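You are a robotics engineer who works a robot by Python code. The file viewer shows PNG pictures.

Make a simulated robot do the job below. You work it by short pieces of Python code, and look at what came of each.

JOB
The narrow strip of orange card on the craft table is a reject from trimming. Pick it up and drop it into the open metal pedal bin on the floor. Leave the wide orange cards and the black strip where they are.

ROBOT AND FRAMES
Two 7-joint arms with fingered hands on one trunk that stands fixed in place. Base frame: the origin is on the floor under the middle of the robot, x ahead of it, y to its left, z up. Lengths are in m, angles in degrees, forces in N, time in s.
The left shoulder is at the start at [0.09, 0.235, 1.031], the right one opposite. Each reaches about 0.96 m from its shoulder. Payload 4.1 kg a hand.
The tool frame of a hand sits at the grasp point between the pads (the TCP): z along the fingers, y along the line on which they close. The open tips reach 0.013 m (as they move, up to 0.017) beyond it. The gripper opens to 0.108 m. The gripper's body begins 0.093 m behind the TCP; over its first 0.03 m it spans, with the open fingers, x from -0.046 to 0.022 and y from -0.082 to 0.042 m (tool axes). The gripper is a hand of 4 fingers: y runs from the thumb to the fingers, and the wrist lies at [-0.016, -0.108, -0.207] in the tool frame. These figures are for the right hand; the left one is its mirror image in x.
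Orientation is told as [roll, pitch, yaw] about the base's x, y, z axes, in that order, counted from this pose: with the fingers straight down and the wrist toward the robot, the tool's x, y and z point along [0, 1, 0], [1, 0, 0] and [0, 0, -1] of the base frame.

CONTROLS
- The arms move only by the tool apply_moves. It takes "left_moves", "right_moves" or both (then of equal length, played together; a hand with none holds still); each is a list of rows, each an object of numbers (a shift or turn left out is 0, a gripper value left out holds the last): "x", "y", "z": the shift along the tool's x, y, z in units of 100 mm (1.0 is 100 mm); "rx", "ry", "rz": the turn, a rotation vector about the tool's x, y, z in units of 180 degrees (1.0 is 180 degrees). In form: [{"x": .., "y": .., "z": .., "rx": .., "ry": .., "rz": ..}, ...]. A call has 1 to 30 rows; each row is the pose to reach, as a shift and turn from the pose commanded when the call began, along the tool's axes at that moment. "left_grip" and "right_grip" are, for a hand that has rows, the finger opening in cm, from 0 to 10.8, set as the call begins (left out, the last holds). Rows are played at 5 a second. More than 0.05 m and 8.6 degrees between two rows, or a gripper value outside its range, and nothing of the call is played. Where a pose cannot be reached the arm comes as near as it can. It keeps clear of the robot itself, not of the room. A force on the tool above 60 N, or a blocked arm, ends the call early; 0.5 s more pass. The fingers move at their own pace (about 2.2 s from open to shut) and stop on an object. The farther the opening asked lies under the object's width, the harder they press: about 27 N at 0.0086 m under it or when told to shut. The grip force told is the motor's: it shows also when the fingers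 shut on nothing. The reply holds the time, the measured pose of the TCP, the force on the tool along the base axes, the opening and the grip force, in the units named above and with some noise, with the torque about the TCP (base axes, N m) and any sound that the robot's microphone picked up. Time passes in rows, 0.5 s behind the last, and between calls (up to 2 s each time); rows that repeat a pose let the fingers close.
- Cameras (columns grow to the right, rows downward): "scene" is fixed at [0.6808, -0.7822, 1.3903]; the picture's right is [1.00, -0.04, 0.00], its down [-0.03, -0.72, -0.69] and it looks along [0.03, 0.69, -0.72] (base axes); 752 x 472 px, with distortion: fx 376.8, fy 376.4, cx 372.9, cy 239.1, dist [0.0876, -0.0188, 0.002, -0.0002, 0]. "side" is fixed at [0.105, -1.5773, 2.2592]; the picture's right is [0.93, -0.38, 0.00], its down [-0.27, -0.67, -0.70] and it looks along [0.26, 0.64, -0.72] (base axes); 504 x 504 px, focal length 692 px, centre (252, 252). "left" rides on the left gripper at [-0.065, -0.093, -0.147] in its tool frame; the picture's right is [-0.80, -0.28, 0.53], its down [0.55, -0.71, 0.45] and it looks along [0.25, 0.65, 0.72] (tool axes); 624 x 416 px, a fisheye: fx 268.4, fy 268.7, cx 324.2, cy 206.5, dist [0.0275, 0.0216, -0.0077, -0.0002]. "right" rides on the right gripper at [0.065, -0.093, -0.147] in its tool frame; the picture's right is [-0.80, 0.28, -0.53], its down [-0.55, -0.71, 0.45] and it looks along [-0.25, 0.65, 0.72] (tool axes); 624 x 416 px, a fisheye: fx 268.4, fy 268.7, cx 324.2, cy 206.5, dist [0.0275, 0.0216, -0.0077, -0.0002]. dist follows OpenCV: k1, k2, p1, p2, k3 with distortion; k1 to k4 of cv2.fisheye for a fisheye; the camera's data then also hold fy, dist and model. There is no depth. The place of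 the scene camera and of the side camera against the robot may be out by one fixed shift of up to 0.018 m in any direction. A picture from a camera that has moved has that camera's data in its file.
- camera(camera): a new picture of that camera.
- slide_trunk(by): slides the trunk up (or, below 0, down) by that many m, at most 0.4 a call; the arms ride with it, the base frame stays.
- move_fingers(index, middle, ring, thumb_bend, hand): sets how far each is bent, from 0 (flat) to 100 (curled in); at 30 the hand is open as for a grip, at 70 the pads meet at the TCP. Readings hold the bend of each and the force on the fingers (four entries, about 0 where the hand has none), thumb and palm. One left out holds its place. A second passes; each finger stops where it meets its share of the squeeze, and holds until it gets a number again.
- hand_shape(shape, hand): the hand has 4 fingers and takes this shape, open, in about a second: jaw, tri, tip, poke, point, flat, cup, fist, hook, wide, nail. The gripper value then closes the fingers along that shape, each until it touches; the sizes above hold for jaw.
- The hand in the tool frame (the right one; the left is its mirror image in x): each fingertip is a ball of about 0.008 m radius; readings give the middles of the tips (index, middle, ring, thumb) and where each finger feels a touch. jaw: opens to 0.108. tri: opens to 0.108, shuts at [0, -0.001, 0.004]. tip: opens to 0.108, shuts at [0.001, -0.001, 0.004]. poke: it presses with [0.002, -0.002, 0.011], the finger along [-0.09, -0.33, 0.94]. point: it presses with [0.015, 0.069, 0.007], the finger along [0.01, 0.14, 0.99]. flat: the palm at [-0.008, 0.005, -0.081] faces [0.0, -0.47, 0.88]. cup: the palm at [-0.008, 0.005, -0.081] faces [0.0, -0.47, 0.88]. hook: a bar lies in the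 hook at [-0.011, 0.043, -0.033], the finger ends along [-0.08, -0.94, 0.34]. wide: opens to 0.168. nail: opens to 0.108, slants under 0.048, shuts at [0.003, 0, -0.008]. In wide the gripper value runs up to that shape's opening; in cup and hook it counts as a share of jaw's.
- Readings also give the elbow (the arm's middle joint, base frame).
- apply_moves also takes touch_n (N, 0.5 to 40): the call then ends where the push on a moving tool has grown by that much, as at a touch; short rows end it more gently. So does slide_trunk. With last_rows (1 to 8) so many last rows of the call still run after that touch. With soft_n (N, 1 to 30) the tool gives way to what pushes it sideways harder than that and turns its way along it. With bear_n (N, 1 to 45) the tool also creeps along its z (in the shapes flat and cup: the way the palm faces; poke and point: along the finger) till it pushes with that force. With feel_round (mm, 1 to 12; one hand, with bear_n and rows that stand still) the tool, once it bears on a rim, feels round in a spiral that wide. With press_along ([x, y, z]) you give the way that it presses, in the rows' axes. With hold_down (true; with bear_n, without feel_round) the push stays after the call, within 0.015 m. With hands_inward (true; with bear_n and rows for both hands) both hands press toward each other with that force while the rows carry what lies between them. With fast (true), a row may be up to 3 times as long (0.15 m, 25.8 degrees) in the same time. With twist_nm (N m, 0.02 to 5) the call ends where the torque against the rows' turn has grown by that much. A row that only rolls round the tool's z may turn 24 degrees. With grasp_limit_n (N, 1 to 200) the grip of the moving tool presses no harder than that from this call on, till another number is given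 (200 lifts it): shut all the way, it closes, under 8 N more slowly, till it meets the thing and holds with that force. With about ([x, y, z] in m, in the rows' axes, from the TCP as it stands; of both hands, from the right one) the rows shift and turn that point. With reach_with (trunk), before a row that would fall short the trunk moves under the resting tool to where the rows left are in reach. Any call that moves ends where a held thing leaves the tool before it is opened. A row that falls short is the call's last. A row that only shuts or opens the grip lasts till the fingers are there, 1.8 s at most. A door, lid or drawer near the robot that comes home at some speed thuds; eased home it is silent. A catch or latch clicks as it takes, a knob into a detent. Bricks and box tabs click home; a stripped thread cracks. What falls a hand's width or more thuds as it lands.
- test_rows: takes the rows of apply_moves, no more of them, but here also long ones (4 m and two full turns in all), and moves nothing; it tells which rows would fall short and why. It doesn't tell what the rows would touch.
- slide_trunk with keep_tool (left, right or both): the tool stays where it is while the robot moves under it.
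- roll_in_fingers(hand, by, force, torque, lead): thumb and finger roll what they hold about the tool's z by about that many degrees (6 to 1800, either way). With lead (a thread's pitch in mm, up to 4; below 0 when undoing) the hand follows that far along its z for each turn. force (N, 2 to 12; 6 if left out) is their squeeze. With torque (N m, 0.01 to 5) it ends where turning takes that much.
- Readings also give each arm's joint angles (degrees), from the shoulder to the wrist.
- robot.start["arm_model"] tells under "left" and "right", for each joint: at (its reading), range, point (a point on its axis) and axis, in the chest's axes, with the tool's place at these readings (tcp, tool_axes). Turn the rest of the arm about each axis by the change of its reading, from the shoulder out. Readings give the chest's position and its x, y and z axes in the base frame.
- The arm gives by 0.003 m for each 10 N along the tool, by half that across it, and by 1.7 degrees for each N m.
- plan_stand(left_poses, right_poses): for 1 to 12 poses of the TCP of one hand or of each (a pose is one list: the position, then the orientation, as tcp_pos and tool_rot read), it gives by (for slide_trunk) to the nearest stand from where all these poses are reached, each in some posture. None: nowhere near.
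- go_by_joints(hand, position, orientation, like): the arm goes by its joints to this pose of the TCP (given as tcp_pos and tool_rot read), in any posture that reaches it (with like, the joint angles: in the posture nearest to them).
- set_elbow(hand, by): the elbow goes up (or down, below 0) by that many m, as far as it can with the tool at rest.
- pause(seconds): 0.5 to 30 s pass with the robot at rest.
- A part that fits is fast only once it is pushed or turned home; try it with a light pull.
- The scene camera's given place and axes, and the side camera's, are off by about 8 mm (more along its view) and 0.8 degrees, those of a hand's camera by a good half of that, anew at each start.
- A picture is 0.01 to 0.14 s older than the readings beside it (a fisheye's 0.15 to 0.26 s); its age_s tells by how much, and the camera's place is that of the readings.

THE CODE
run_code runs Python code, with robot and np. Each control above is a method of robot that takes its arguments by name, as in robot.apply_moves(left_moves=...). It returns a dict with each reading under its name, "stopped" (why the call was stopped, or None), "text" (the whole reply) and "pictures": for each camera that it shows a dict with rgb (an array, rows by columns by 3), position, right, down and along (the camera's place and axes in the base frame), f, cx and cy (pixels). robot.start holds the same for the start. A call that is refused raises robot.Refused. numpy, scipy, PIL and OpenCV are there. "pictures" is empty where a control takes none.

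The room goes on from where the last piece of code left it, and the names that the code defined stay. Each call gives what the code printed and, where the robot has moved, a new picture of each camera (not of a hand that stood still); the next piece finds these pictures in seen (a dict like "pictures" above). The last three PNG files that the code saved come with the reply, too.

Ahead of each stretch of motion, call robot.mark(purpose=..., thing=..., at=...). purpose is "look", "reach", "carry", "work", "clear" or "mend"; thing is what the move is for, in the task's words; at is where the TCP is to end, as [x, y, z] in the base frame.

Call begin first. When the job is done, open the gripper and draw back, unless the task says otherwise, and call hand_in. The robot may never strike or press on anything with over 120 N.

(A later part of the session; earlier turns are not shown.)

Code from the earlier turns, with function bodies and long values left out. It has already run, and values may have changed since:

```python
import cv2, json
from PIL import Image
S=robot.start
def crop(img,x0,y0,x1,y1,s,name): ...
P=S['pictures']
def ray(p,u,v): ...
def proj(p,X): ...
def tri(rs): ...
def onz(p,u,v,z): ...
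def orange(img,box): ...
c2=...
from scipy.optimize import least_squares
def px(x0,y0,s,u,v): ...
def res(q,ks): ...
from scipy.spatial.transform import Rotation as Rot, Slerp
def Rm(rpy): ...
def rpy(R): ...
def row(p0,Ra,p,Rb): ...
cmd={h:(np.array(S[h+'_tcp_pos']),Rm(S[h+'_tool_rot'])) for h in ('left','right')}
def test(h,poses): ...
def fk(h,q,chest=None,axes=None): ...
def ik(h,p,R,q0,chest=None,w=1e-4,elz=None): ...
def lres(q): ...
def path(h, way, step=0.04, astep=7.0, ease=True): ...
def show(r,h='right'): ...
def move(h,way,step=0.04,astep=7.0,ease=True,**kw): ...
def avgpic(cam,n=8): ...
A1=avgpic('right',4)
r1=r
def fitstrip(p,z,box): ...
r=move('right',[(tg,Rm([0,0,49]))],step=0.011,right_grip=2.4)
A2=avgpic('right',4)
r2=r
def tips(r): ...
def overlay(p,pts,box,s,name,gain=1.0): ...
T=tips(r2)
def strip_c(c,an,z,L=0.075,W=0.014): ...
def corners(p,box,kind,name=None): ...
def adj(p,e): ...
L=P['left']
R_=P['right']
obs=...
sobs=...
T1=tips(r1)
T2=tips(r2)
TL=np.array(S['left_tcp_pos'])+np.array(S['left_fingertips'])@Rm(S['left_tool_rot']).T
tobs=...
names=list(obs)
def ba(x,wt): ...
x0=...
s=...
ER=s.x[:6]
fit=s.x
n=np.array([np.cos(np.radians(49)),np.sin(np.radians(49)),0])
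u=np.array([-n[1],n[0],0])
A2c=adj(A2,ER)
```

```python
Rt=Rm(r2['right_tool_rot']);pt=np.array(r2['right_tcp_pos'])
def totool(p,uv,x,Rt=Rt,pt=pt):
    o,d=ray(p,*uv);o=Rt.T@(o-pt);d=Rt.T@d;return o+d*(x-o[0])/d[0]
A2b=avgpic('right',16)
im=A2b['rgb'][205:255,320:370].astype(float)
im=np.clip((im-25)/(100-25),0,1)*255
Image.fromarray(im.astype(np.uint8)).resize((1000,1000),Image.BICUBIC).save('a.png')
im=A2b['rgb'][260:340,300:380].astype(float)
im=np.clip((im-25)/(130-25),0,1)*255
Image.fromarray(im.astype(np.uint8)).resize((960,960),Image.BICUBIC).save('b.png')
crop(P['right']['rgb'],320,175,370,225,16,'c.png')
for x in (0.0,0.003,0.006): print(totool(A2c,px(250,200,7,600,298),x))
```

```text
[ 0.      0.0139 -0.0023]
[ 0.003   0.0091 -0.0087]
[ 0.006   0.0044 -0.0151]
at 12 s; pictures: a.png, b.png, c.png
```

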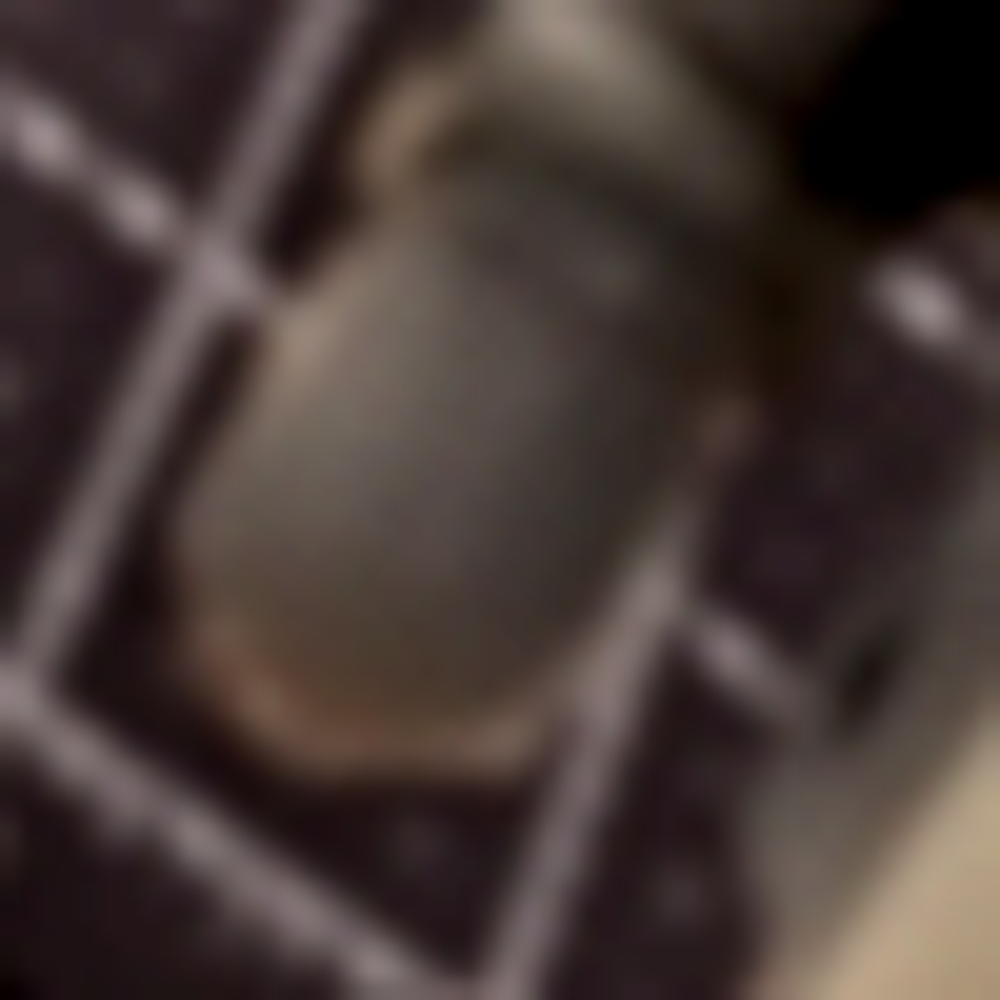

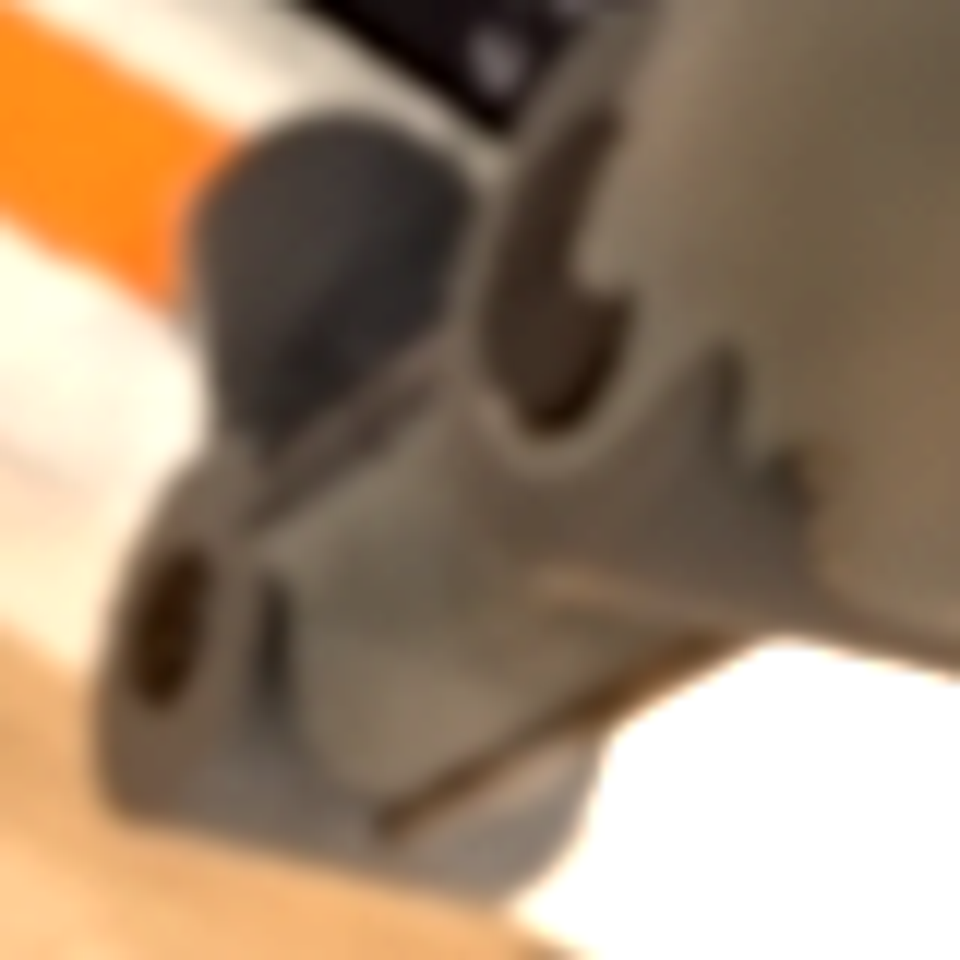

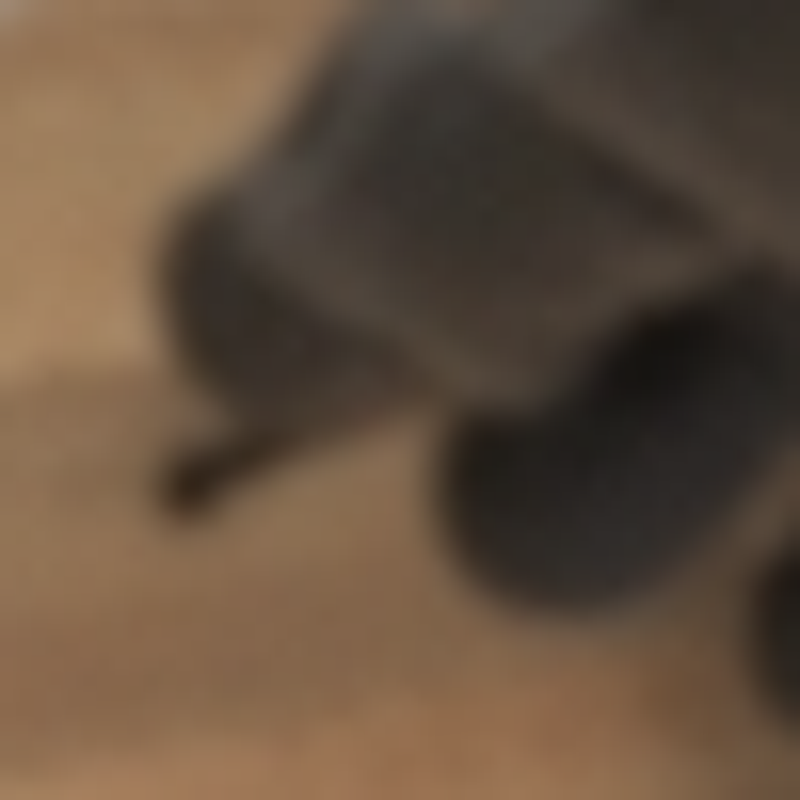

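```python
sc=np.array([0.7000,0.1342,0])
mid=sc+0.008*u-0.002*n
Rg=Rm([0,0,49]);tg=mid-Rg@np.array([0.0015,-0.001,0]);tg[2]=0.769
print(tg)
robot.mark(purpose='reach',thing='narrow strip of orange card',at=[float(tg[0]),float(tg[1]),0.763])
r=move('right',[(tg,Rg)],step=0.007)
z0=dict(x=0,y=0,z=0)
r=robot.apply_moves(right_moves=[z0]*7,bear_n=3)
cmd['right']=(np.array(r['right_tcp_pos']),Rg)
print(r['text']);r3=r
A3=avgpic('right',8)
overlay(adj(A3,ER),tips(r3)[[0,3]],(270,200,370,310),9,'a.png',1.6)
```

```text
[0.6944 0.1377 0.769 ]
time: 15.2
left_tcp_pos: [0.526, 0.1241, 1.3697]
left_tool_rot: [-0.3, -45.0, -19.8]
left_force: [0.2, 0.2, -0.7]
left_mean force: [0.17, 0.12, -0.13]
left_ft_torque: [-0.02, 0.0, -0.02]
left_gripper_width: 0.1077
left_grasp_force: 0.0
left_shape: jaw
left_bend: [30.0, 30.0, 30.0, 30.0]
left_finger forces: [0.0, 0.0, 0.1, 0.0, 0.1, 0.0]
left_fingertips: [[-0.0089, 0.061, 0.0039], [0.0095, 0.0615, 0.0041], [0.0286, 0.062, 0.001], [0.0069, -0.0617, 0.0029]]
left_joint angles: [100.8, 60.1, -25.3, 122.0, 62.8, -93.2, 59.6]
left_elbow: [0.3707, 0.4472, 1.1959]
right_tcp_pos: [0.694, 0.1376, 0.7629]
right_tool_rot: [0.3, -0.2, 48.8]
right_force: [0.7, 0.8, 2.9]
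right_mean force: [0.21, -0.06, 0.61]
right_ft_torque: [0.04, -0.02, 0.01]
right_gripper_width: 0.0236
right_grasp_force: 0.0
right_shape: nail
right_bend: [71.0, 93.0, 95.0, 28.0]
right_finger forces: [2.7, 0.0, 0.1, 0.1, 0.0, 0.1]
right_fingertips: [[0.0016, 0.0198, -0.0084], [-0.0089, -0.0044, -0.05], [-0.027, -0.0064, -0.06], [0.0, -0.0213, -0.0084]]
right_touch: [[0.0055, 0.0199, -0.001], -, -, -]
right_joint angles: [72.0, 18.8, -63.5, 84.7, 54.8, -62.8, 30.0]
right_elbow: [0.4592, -0.2536, 0.928]
right joints allow a turn about the tool's z of: [110.0, -70.0]
trunk travel left (down, up): [-0.525, 0.415]
chest position: [0.0046, 0.0011, 1.0176]
chest axes: [[1.0, -0.0001, -0.004], [0.0001, 1.0, -0.0009], [0.004, 0.0009, 1.0]]
at 15 s; pictures: scene, right, side, a.png
```

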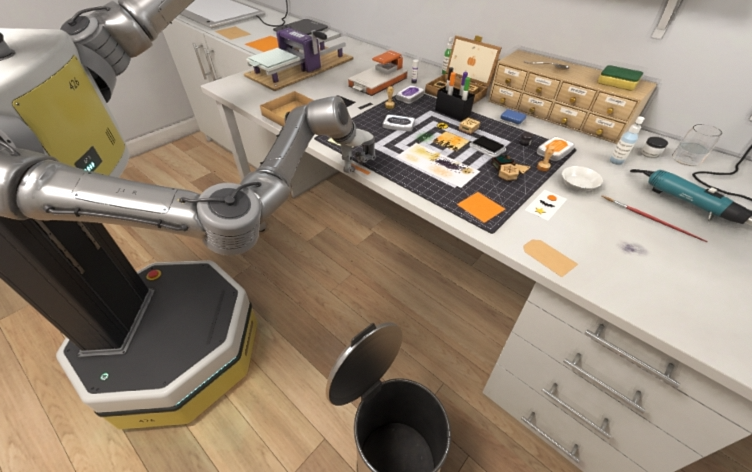

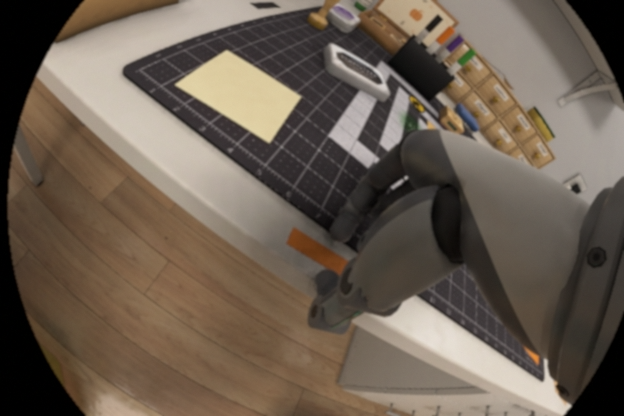

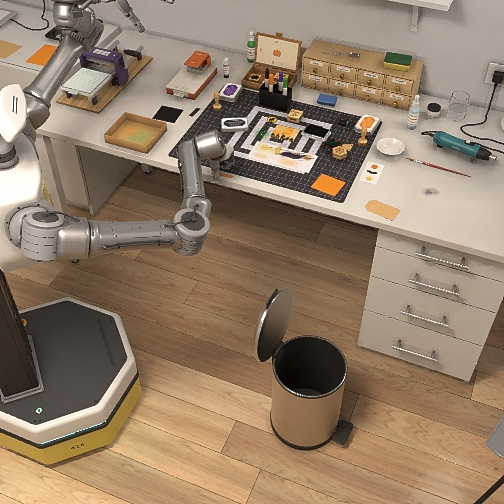

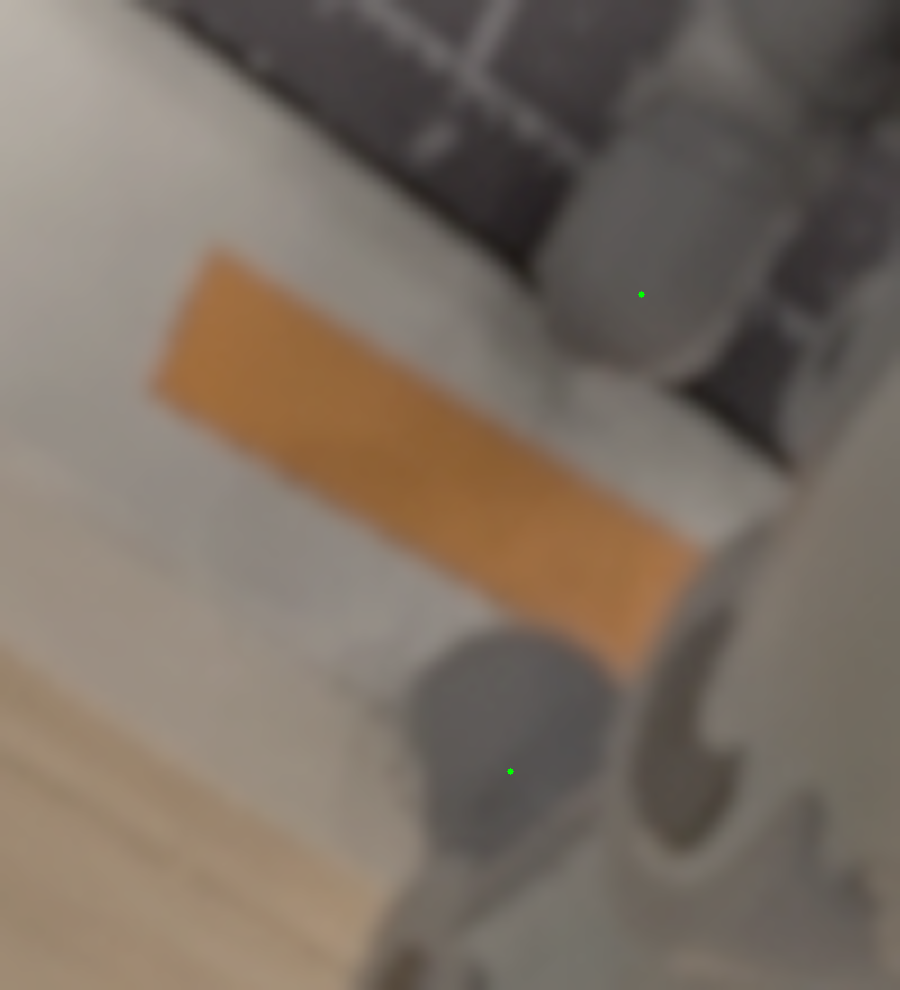

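```python
robot.mark(purpose='reach',thing='narrow strip of orange card',at=[0.694,0.1376,0.761])
r=robot.apply_moves(right_moves=[z0]*8,right_grip=1.4,bear_n=3)
cmd['right']=(np.array(r['right_tcp_pos']),Rg)
show(r);r4=r
A4=avgpic('right',8)
overlay(adj(A4,ER),tips(r4)[[0,3]],(270,200,370,310),9,'a.png',1.6)
```

```text
stopped: None t 17.5
  right_tcp_pos [0.6947, 0.1371, 0.7605]
  right_tool_rot [0.3, -0.2, 48.8]
  right_force [-1.5, -0.9, 3.9]
  right_mean force [-0.43, -0.32, 2.73]
  right_ft_torque [0.01, -0.03, 0.01]
  right_gripper_width 0.0131
  right_grasp_force 0.1
  right_shape nail
  right_bend [72.0, 93.0, 95.0, 29.0]
  right_finger forces [3.6, 0.0, 0.1, 0.0, 0.1, 0.0]
  right_fingertips [[0.0021, 0.0137, -0.0083], [-0.0085, -0.0034, -0.0515], [-0.027, -0.0064, -0.06], [0.0006, -0.0152, -0.0086]]
  right_touch [[0.0059, 0.0108, 0.0008], None, None, None]
  right_joint angles [71.8, 18.8, -63.5, 84.6, 54.8, -62.7, 29.8]
  right_elbow [0.459, -0.2478, 0.9264]
  right joints allow a turn about the tool's z of [110.0, -70.0]
  chest position [0.0037, 0.0007, 1.0177]
at 18 s; pictures: scene, right, side, a.png
```

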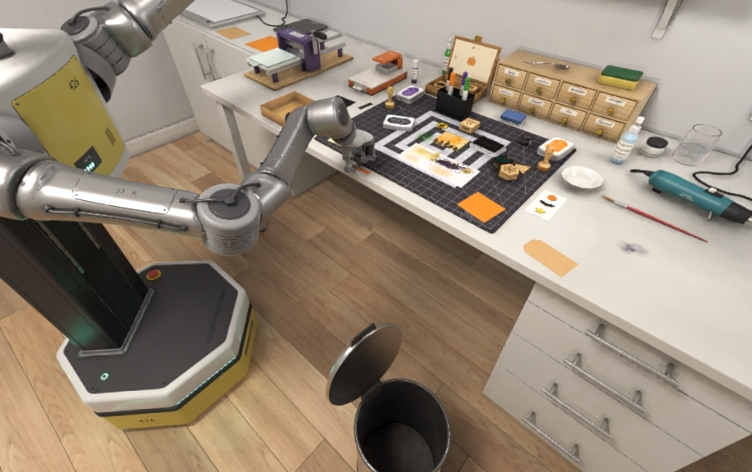

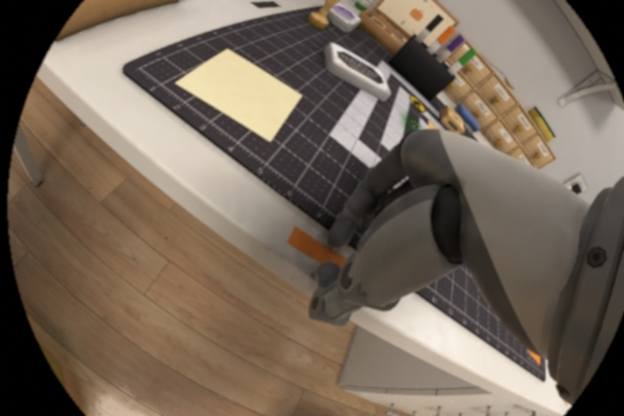

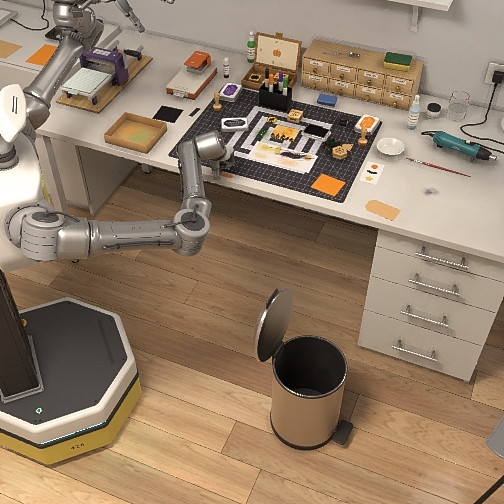

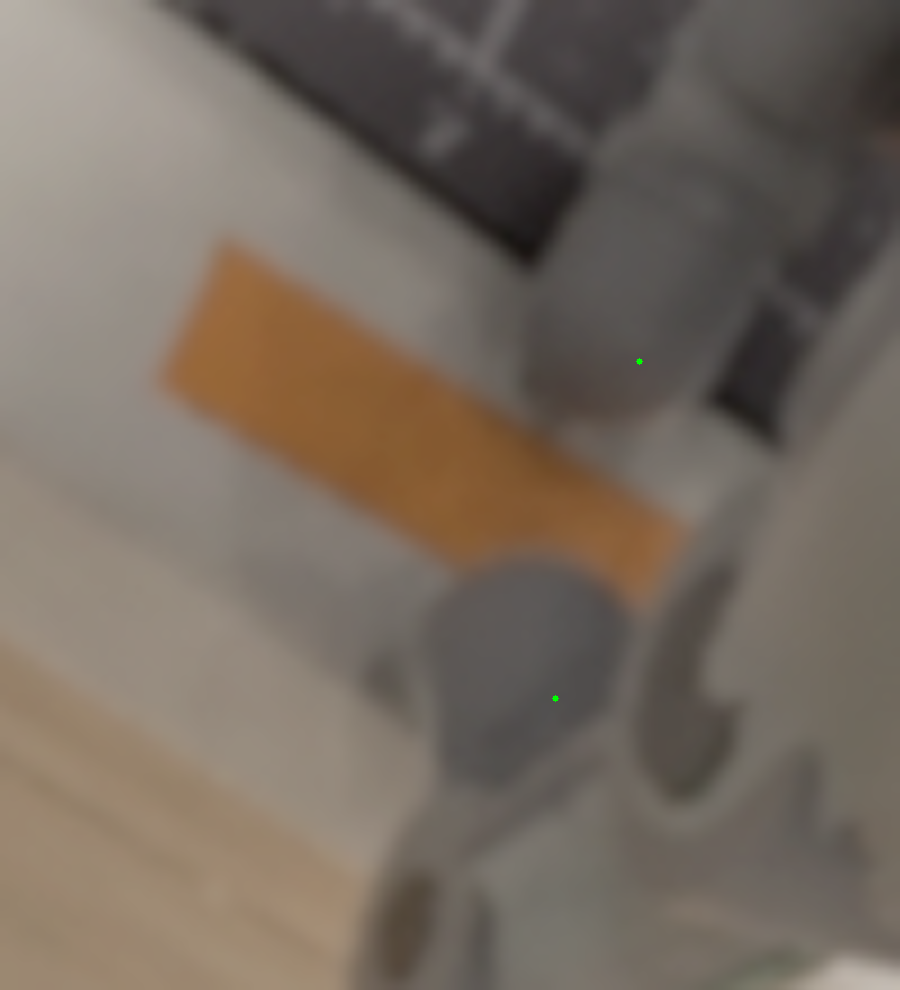

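```python
rows=[dict(rx=-a/180) for a in (0.7,1.4,2,2,2,2)]
r=robot.apply_moves(right_moves=rows,about=[0.002,0.011,0.001],bear_n=4)
cmd['right']=(np.array(r['right_tcp_pos']),Rg@Rot.from_euler('x',-2,degrees=True).as_matrix())
show(r);r5=r
```

```text
stopped: None t 19.1
  right_tcp_pos [0.6942, 0.1366, 0.7605]
  right_tool_rot [0.0, -1.9, 49.0]
  right_force [-1.3, -0.2, 4.6]
  right_mean force [-1.43, -1.2, 3.95]
  right_ft_torque [0.03, 0.0, 0.01]
  right_gripper_width 0.0139
  right_grasp_force 0.1
  right_shape nail
  right_bend [71.0, 93.0, 95.0, 29.0]
  right_finger forces [4.6, 0.1, 0.0, 0.1, 0.4, 0.0]
  right_fingertips [[0.0017, 0.0153, -0.0066], [-0.0085, -0.0034, -0.0515], [-0.027, -0.0064, -0.06], [0.0006, -0.0152, -0.0086]]
  right_touch [[0.0061, 0.0125, 0.0011], None, None, [0.0057, -0.0103, -0.0006]]
  right_joint angles [70.8, 19.4, -63.4, 86.1, 52.8, -61.6, 30.6]
  right_elbow [0.4581, -0.257, 0.9218]
  right joints allow a turn about the tool's z of [120.0, -70.0]
  chest position [0.0036, 0.0006, 1.0177]
at 19 s; pictures: scene, side
```

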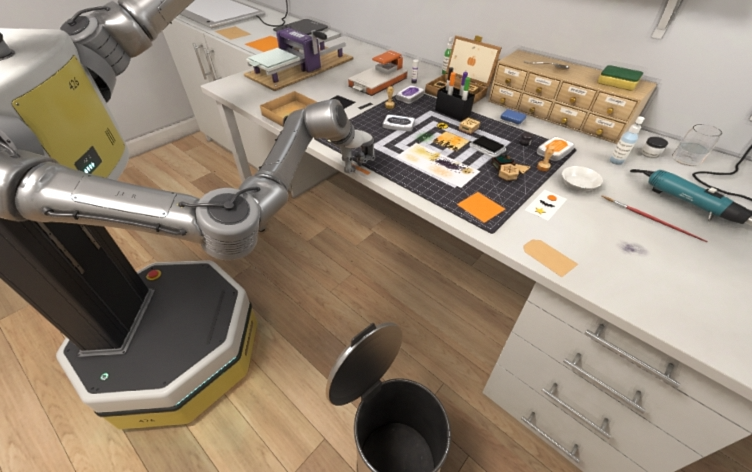

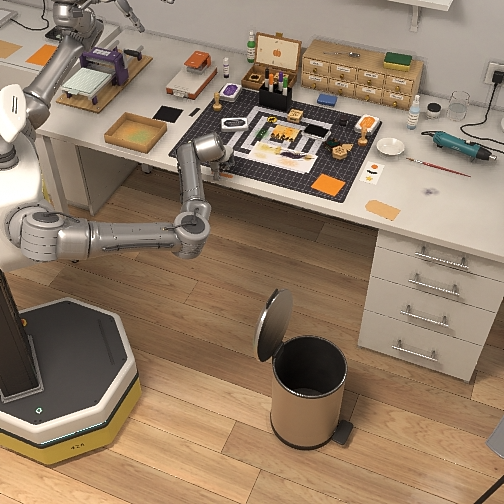

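```python
robot.mark(purpose='reach',thing='narrow strip of orange card',at=[0.694,0.137,0.760])
r=robot.apply_moves(right_moves=[z0]*8,right_grip=0,grasp_limit_n=5,bear_n=4)
cmd['right']=(np.array(r['right_tcp_pos']),cmd['right'][1])
show(r);r6=r
A6=avgpic('right',8)
overlay(adj(A6,ER),tips(r6)[[0,3]],(270,200,370,310),9,'a.png',1.6)
```

```text
stopped: None t 21.2
  right_tcp_pos [0.6936, 0.1378, 0.7589]
  right_tool_rot [0.0, -1.9, 49.0]
  right_force [1.1, -0.1, 4.6]
  right_mean force [0.59, 0.57, 3.53]
  right_ft_torque [0.0, 0.03, 0.01]
  right_gripper_width 0.0005
  right_grasp_force 4.4
  right_shape nail
  right_bend [74.0, 99.0, 100.0, 31.0]
  right_finger forces [6.9, 0.0, 0.1, 0.0, 0.0, 0.0]
  right_fingertips [[0.0032, 0.0059, -0.0083], [-0.0093, -0.0023, -0.0604], [-0.0283, -0.0056, -0.068], [0.0031, -0.0059, -0.0101]]
  right_touch [[0.005, 0.0019, -0.0057], None, None, None]
  right_joint angles [70.8, 19.3, -63.5, 85.9, 52.7, -61.5, 30.6]
  right_elbow [0.4547, -0.2577, 0.9204]
  right joints allow a turn about the tool's z of [120.0, -70.0]
  chest position [0.0038, 0.0008, 1.0177]
at 21 s; pictures: scene, right, side, a.png
```

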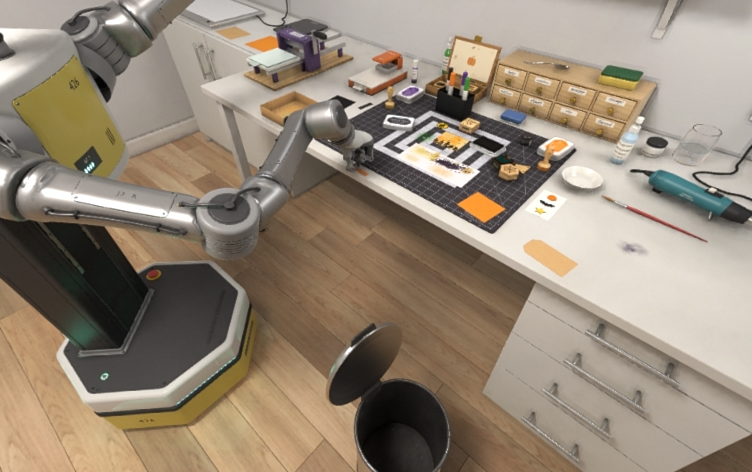

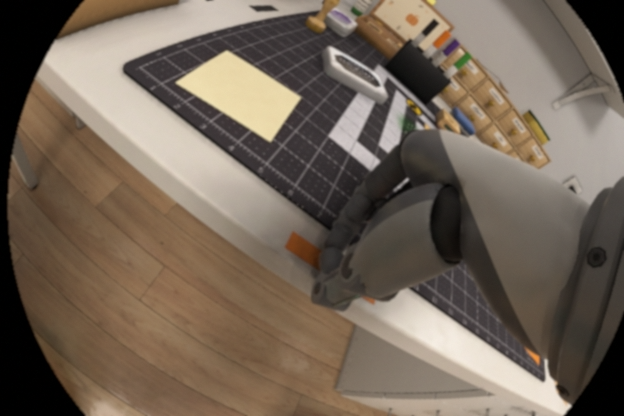

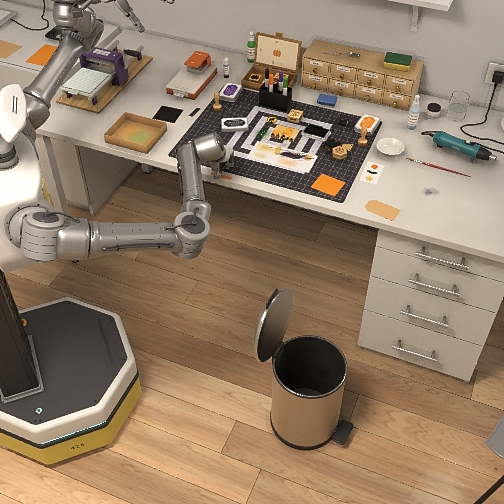

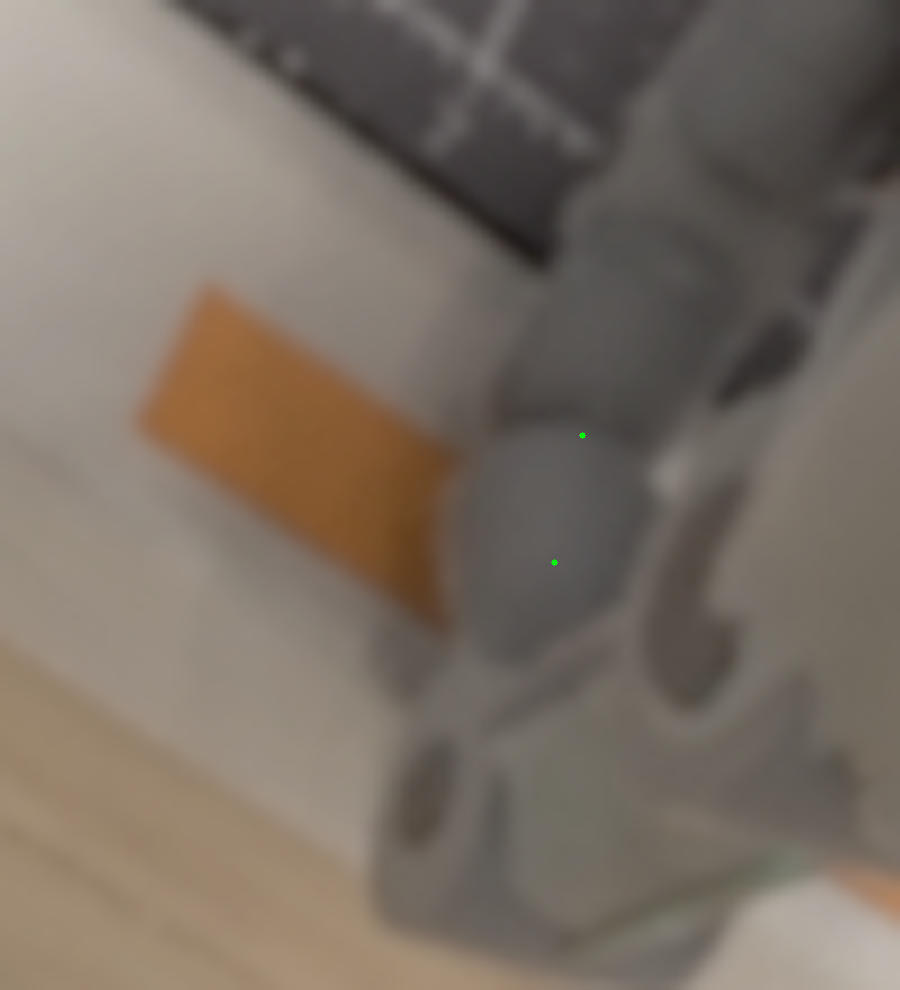

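```python
zt=0.7597
A6=avgpic('right',16)
overlay(A6,[],(270,210,410,330),8,'a.png',1.5)
sp=avgpic('scene',8);sd=avgpic('side',8)
overlay(sp,[],(330,135,390,190),14,'b.png',1.0)
overlay(sd,[],(200,150,250,190),18,'c.png',1.0)
```

```text
at 21 s; pictures: a.png, b.png, c.png
```

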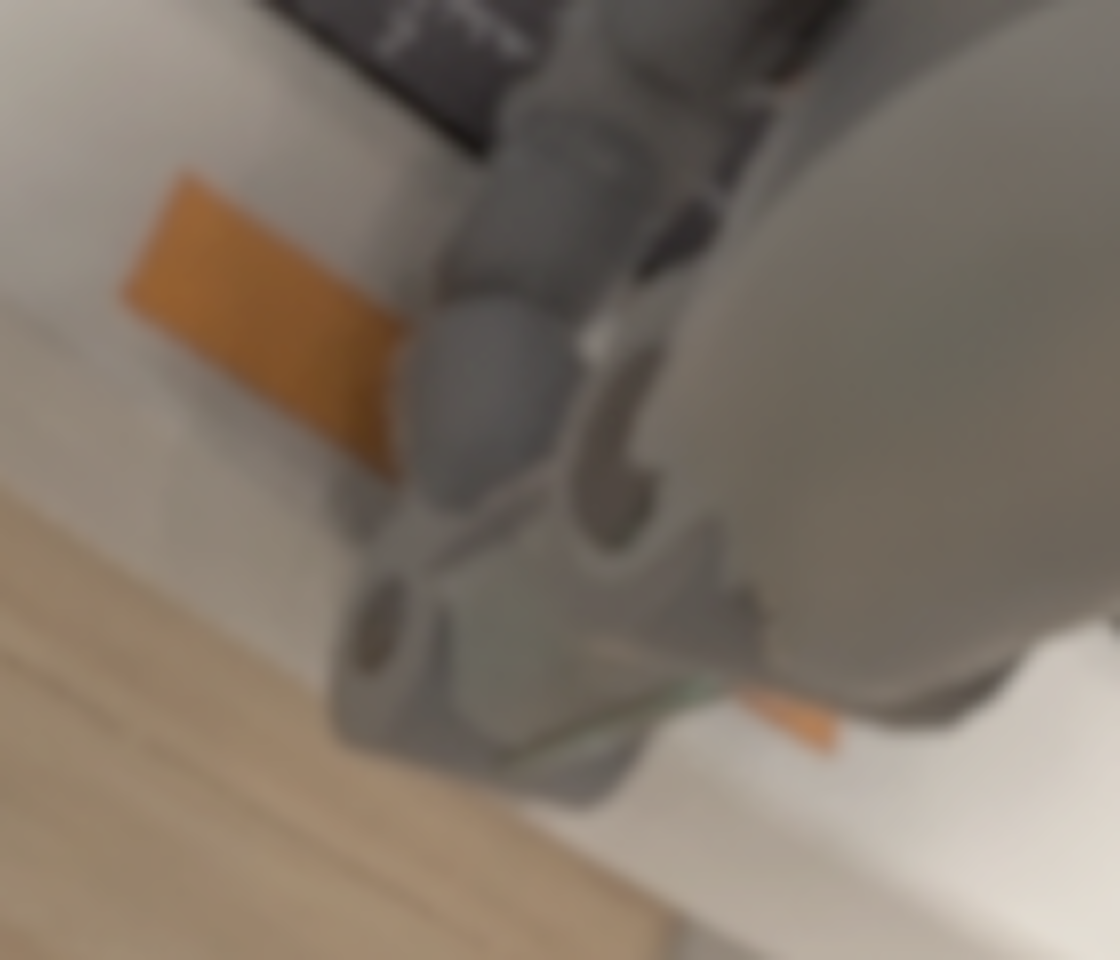

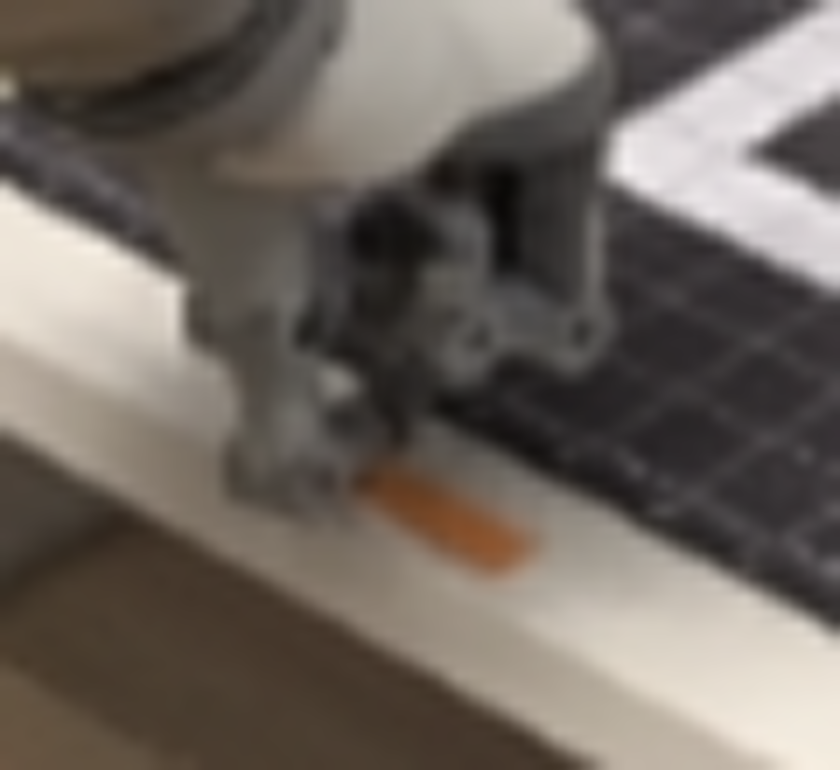

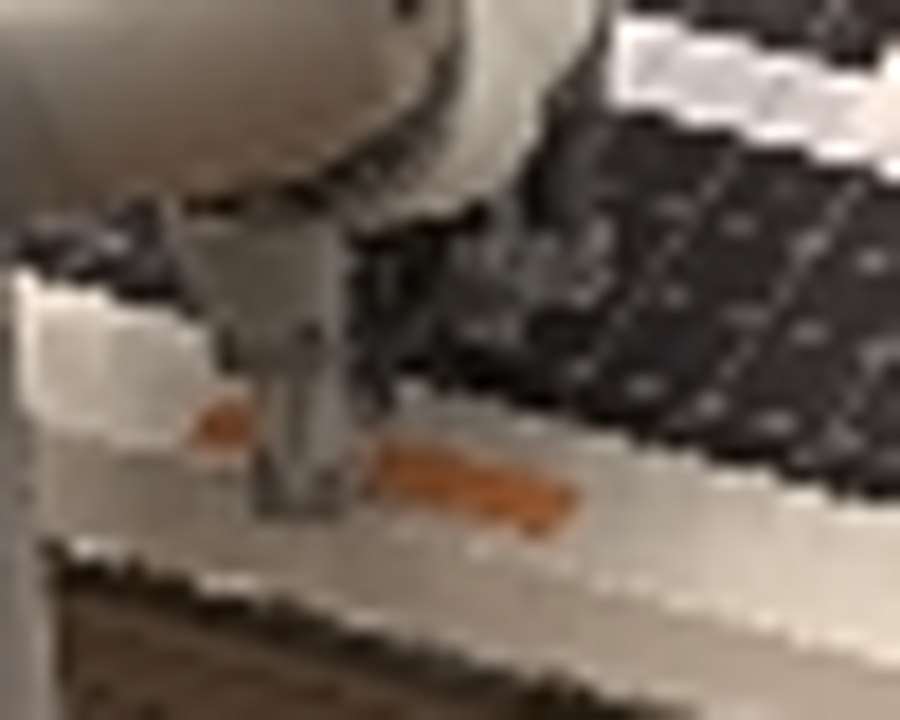

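```python
A6c=adj(A6,ER)
n45=np.array([1,1,0])/2**.5;u45=np.array([-1,1,0])/2**.5
def nu(X): return np.array([n45@X,u45@X,X[2]])
for nm,q in dict(FL=(118,296),BL=(186,168),FR=(834,757),B2=(408,317),F2=(395,485),e1=(20,318),e2=(200,440),e3=(720,770),e4=(920,905),m1=(262,3),m2=(478,160)).items():
    X=onz(A6c,*px(270,210,8,*q),zt);print(nm,X,nu(X))
A1c=adj(A1,ER)
for nm,q in dict(e1=(0,272),e2=(350,515),e3=(700,735),m1=(110,3),m2=(520,283),m3=(930,565),FL=(157,292),BL=(211,193),BR=(714,487),FR=(678,583)).items():
    X=onz(A1c,*px(220,230,8,*q),zt);print('A1',nm,nu(X))
for rr in (r4,r5,r6):
    R=Rm(rr['right_tool_rot']);p=np.array(rr['right_tcp_pos'])
    print('tcp',nu(p),[nu(p+R@t) for t in rr['right_touch'] if t is not None],[nu(t) for t in tips(rr)[[0,3]]])
# table thickness
o,d=ray(A1c,*px(220,230,8,350,600));print(o+d*(0.571-n45@o)/(n45@d))
```

```text
FL [0.6633 0.1528 0.7597] [ 0.5771 -0.361   0.7597]
BL [0.6731 0.1627 0.7597] [ 0.591  -0.3609  0.7597]
FR [0.718  0.0994 0.7597] [ 0.578  -0.4375  0.7597]
B2 [0.6897 0.147  0.7597] [ 0.5916 -0.3837  0.7597]
F2 [0.6827 0.1333 0.7597] [ 0.577  -0.3884  0.7597]
e1 [0.6545 0.1522 0.7597] [ 0.5704 -0.3552  0.7597]
e2 [0.6664 0.1403 0.7597] [ 0.5704 -0.3721  0.7597]
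e3 [0.7048 0.1023 0.7597] [ 0.5707 -0.426   0.7597]
e4 [0.7215 0.0837 0.7597] [ 0.5694 -0.451   0.7597]
m1 [0.6859 0.1771 0.7597] [ 0.6103 -0.3598  0.7597]
m2 [0.7031 0.1601 0.7597] [ 0.6104 -0.384   0.7597]
A1 e1 [ 0.5712 -0.3454  0.7597]
A1 e2 [ 0.57   -0.3963  0.7597]
A1 e3 [ 0.5688 -0.4497  0.7597]
A1 m1 [ 0.6091 -0.3378  0.7597]
A1 m2 [ 0.6096 -0.4018  0.7597]
A1 m3 [ 0.6071 -0.4721  0.7597]
A1 FL [ 0.5805 -0.3624  0.7597]
A1 BL [ 0.5955 -0.3616  0.7597]
A1 BR [ 0.5999 -0.4379  0.7597]
A1 FR [ 0.5854 -0.4387  0.7597]
tcp [ 0.5882 -0.3943  0.7605] [array([ 0.5986, -0.3877,  0.7598])] [array([ 0.6017, -0.3913,  0.7689]), array([ 0.5729, -0.3947,  0.769 ])]
tcp [ 0.5875 -0.3943  0.7605] [array([ 0.5995, -0.3873,  0.7598]), array([ 0.5768, -0.3893,  0.7608])] [array([ 0.6024, -0.3915,  0.7676]), array([ 0.572 , -0.3948,  0.7686])]
tcp [ 0.5879 -0.393   0.7589] [array([ 0.5892, -0.3879,  0.7647])] [array([ 0.5933, -0.3894,  0.7674]), array([ 0.5815, -0.3904,  0.7688])]
[0.693  0.1146 0.727 ]
at 21 s; pictures: none, as the robot has not moved
```

```python
Rg2=Rm([0,0,48])@Rot.from_euler('x',-6,degrees=True).as_matrix()
def NU(a,b,z): return a*n45+b*u45+np.array([0,0,z])
tg=NU(0.5838,-0.402,0.7635)
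robot.mark(purpose='mend',thing='narrow strip of orange card',at=[float(tg[0]),float(tg[1]),0.760])
p0,Ra=cmd['right']
sl=Slerp([0,1],Rot.from_matrix([Ra,Rg2]))
rows=[row(p0,Ra,p0+[0,0,0.004],Ra)]+[row(p0,Ra,(p0+(tg-p0)*s)*[1,1,0]+[0,0,z],sl(s).as_matrix()) for s,z in((0.3,0.765),(0.7,0.765),(1,0.764),(1,0.7635))]
r=robot.apply_moves(right_moves=rows,right_grip=1.2);cmd['right']=(tg,Rg2)
show(r)
A7=avgpic('right',8);r7=r
A7c=adj(A7,ER)
overlay(A7c,tips(r7)[[0,3]],(270,200,390,320),8,'a.png',1.6)
print([nu(t) for t in tips(r7)[[0,3]]])
```

```text
stopped: None t 22.5
  right_tcp_pos [0.6983, 0.1299, 0.7634]
  right_tool_rot [-0.1, -6.0, 48.0]
  right_force [-0.4, -1.6, 0.1]
  right_ft_torque [-0.01, 0.01, -0.02]
  right_gripper_width 0.013
  right_grasp_force 0.0
  right_shape nail
  right_bend [72.0, 93.0, 95.0, 30.0]
  right_finger forces [0.1, 0.0, 0.0, 0.0, 0.1, 0.0]
  right_fingertips [[0.0022, 0.0147, -0.0079], [-0.0082, -0.004, -0.0514], [-0.0269, -0.008, -0.0601], [0.0017, -0.0149, -0.0093]]
  right_joint angles [68.3, 21.3, -62.6, 89.1, 48.4, -59.2, 32.6]
  right_elbow [0.4526, -0.2716, 0.9067]
  right joints allow a turn about the tool's z of [130.0, -80.0]
  chest position [0.0051, 0.0006, 1.0172]
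[array([ 0.5993, -0.399 ,  0.7728]), array([ 0.5698, -0.401 ,  0.7711])]
at 23 s; pictures: scene, right, side, a.png
```

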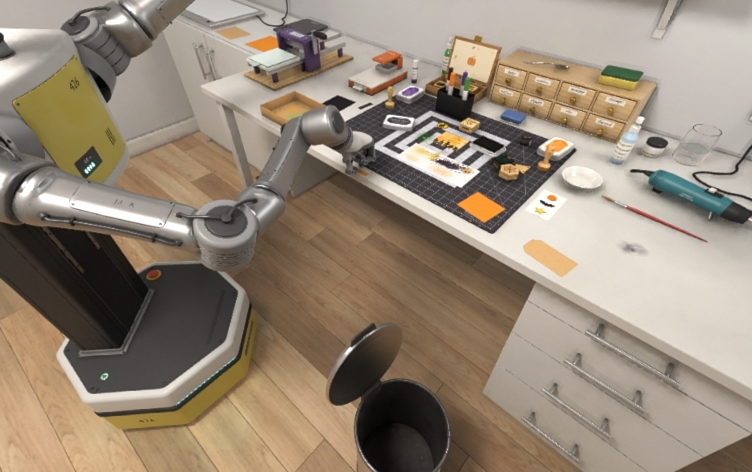

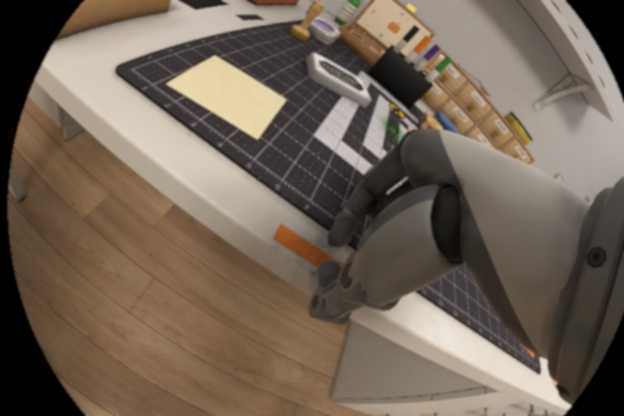

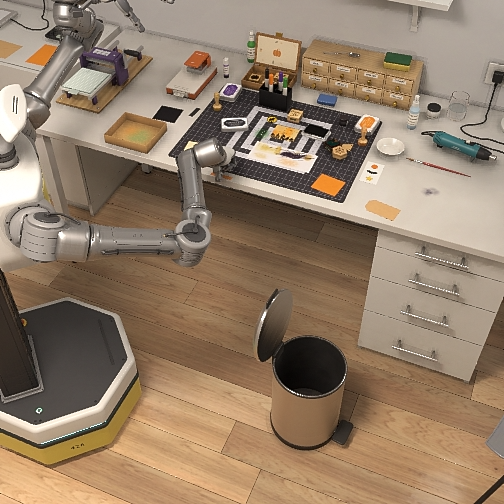

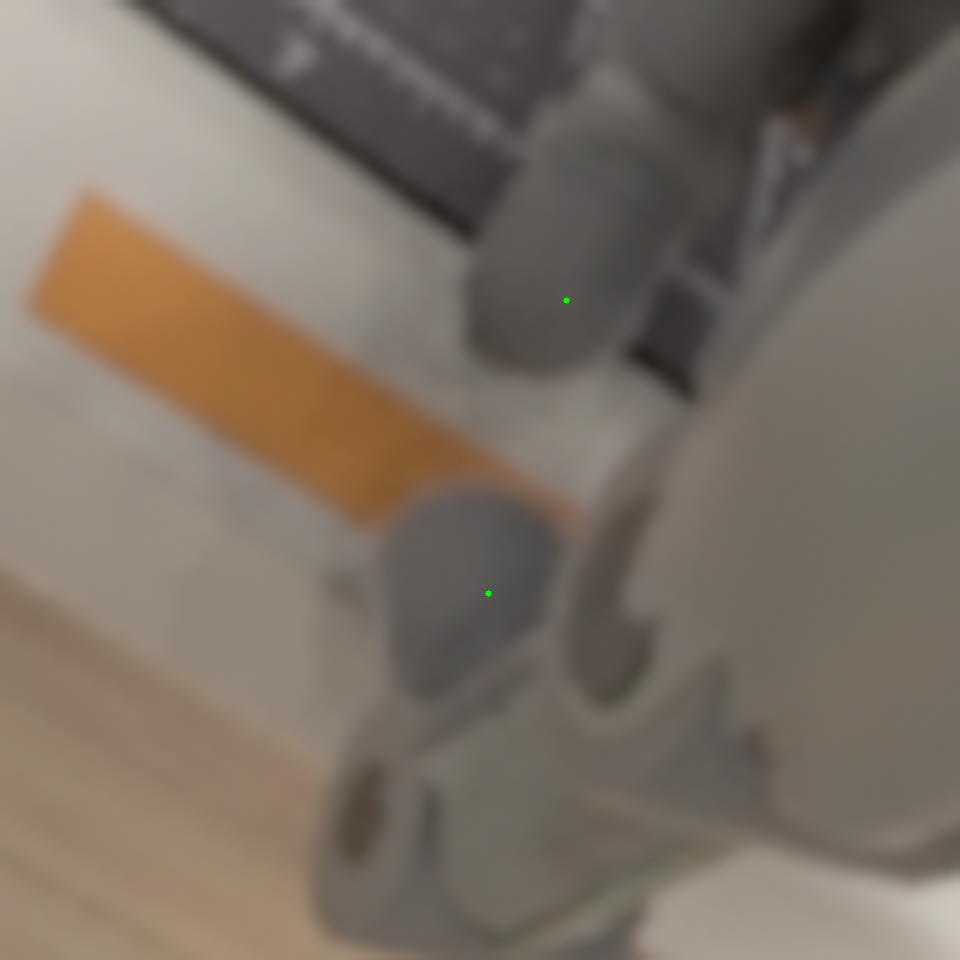

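```python
p0,Ra=cmd['right']
rows=[row(p0,Ra,p0-0.0008*n45,Ra)]*6
r=robot.apply_moves(right_moves=rows,bear_n=6)
cmd['right']=(np.array(r['right_tcp_pos']),Rg2);show(r);r8=r
def touches(rr):
    R=Rm(rr['right_tool_rot']);p=np.array(rr['right_tcp_pos'])
    print('tcp',nu(p),'touch',[nu(p+R@t) for t in rr.get('right_touch',[]) if t is not None],'tips',[nu(t) for t in tips(rr)[[0,3]]])
touches(r)
A8=avgpic('right',8)
overlay(adj(A8,ER),[],(270,200,390,320),8,'a.png',1.6)
```

```text
stopped: None t 24.0
  right_tcp_pos [0.6984, 0.1277, 0.7617]
  right_tool_rot [0.0, -5.9, 48.1]
  right_force [-0.6, -2.3, 7.2]
  right_mean force [-0.5, -1.84, 5.47]
  right_ft_torque [-0.04, 0.1, 0.06]
  right_gripper_width 0.0123
  right_grasp_force 0.2
  right_shape nail
  right_bend [72.0, 93.0, 95.0, 29.0]
  right_finger forces [0.0, 0.1, 0.0, 0.0, 7.6, 0.0]
  right_fingertips [[0.0022, 0.0147, -0.0079], [-0.0082, -0.004, -0.0514], [-0.0269, -0.008, -0.0601], [0.001, -0.0145, -0.0097]]
  right_touch [None, None, None, [0.0047, -0.013, 0.0006]]
  right_joint angles [68.1, 21.2, -62.6, 88.9, 48.4, -59.0, 32.3]
  right_elbow [0.453, -0.2736, 0.9051]
  right joints allow a turn about the tool's z of [130.0, -80.0]
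  chest position [0.0035, 0.0008, 1.0177]
tcp [ 0.5841 -0.4035  0.7617] touch [array([ 0.571 , -0.3995,  0.7598])] tips [array([ 0.5978, -0.4006,  0.7711]), array([ 0.5687, -0.4034,  0.7699])]
at 24 s; pictures: scene, side, a.png
```

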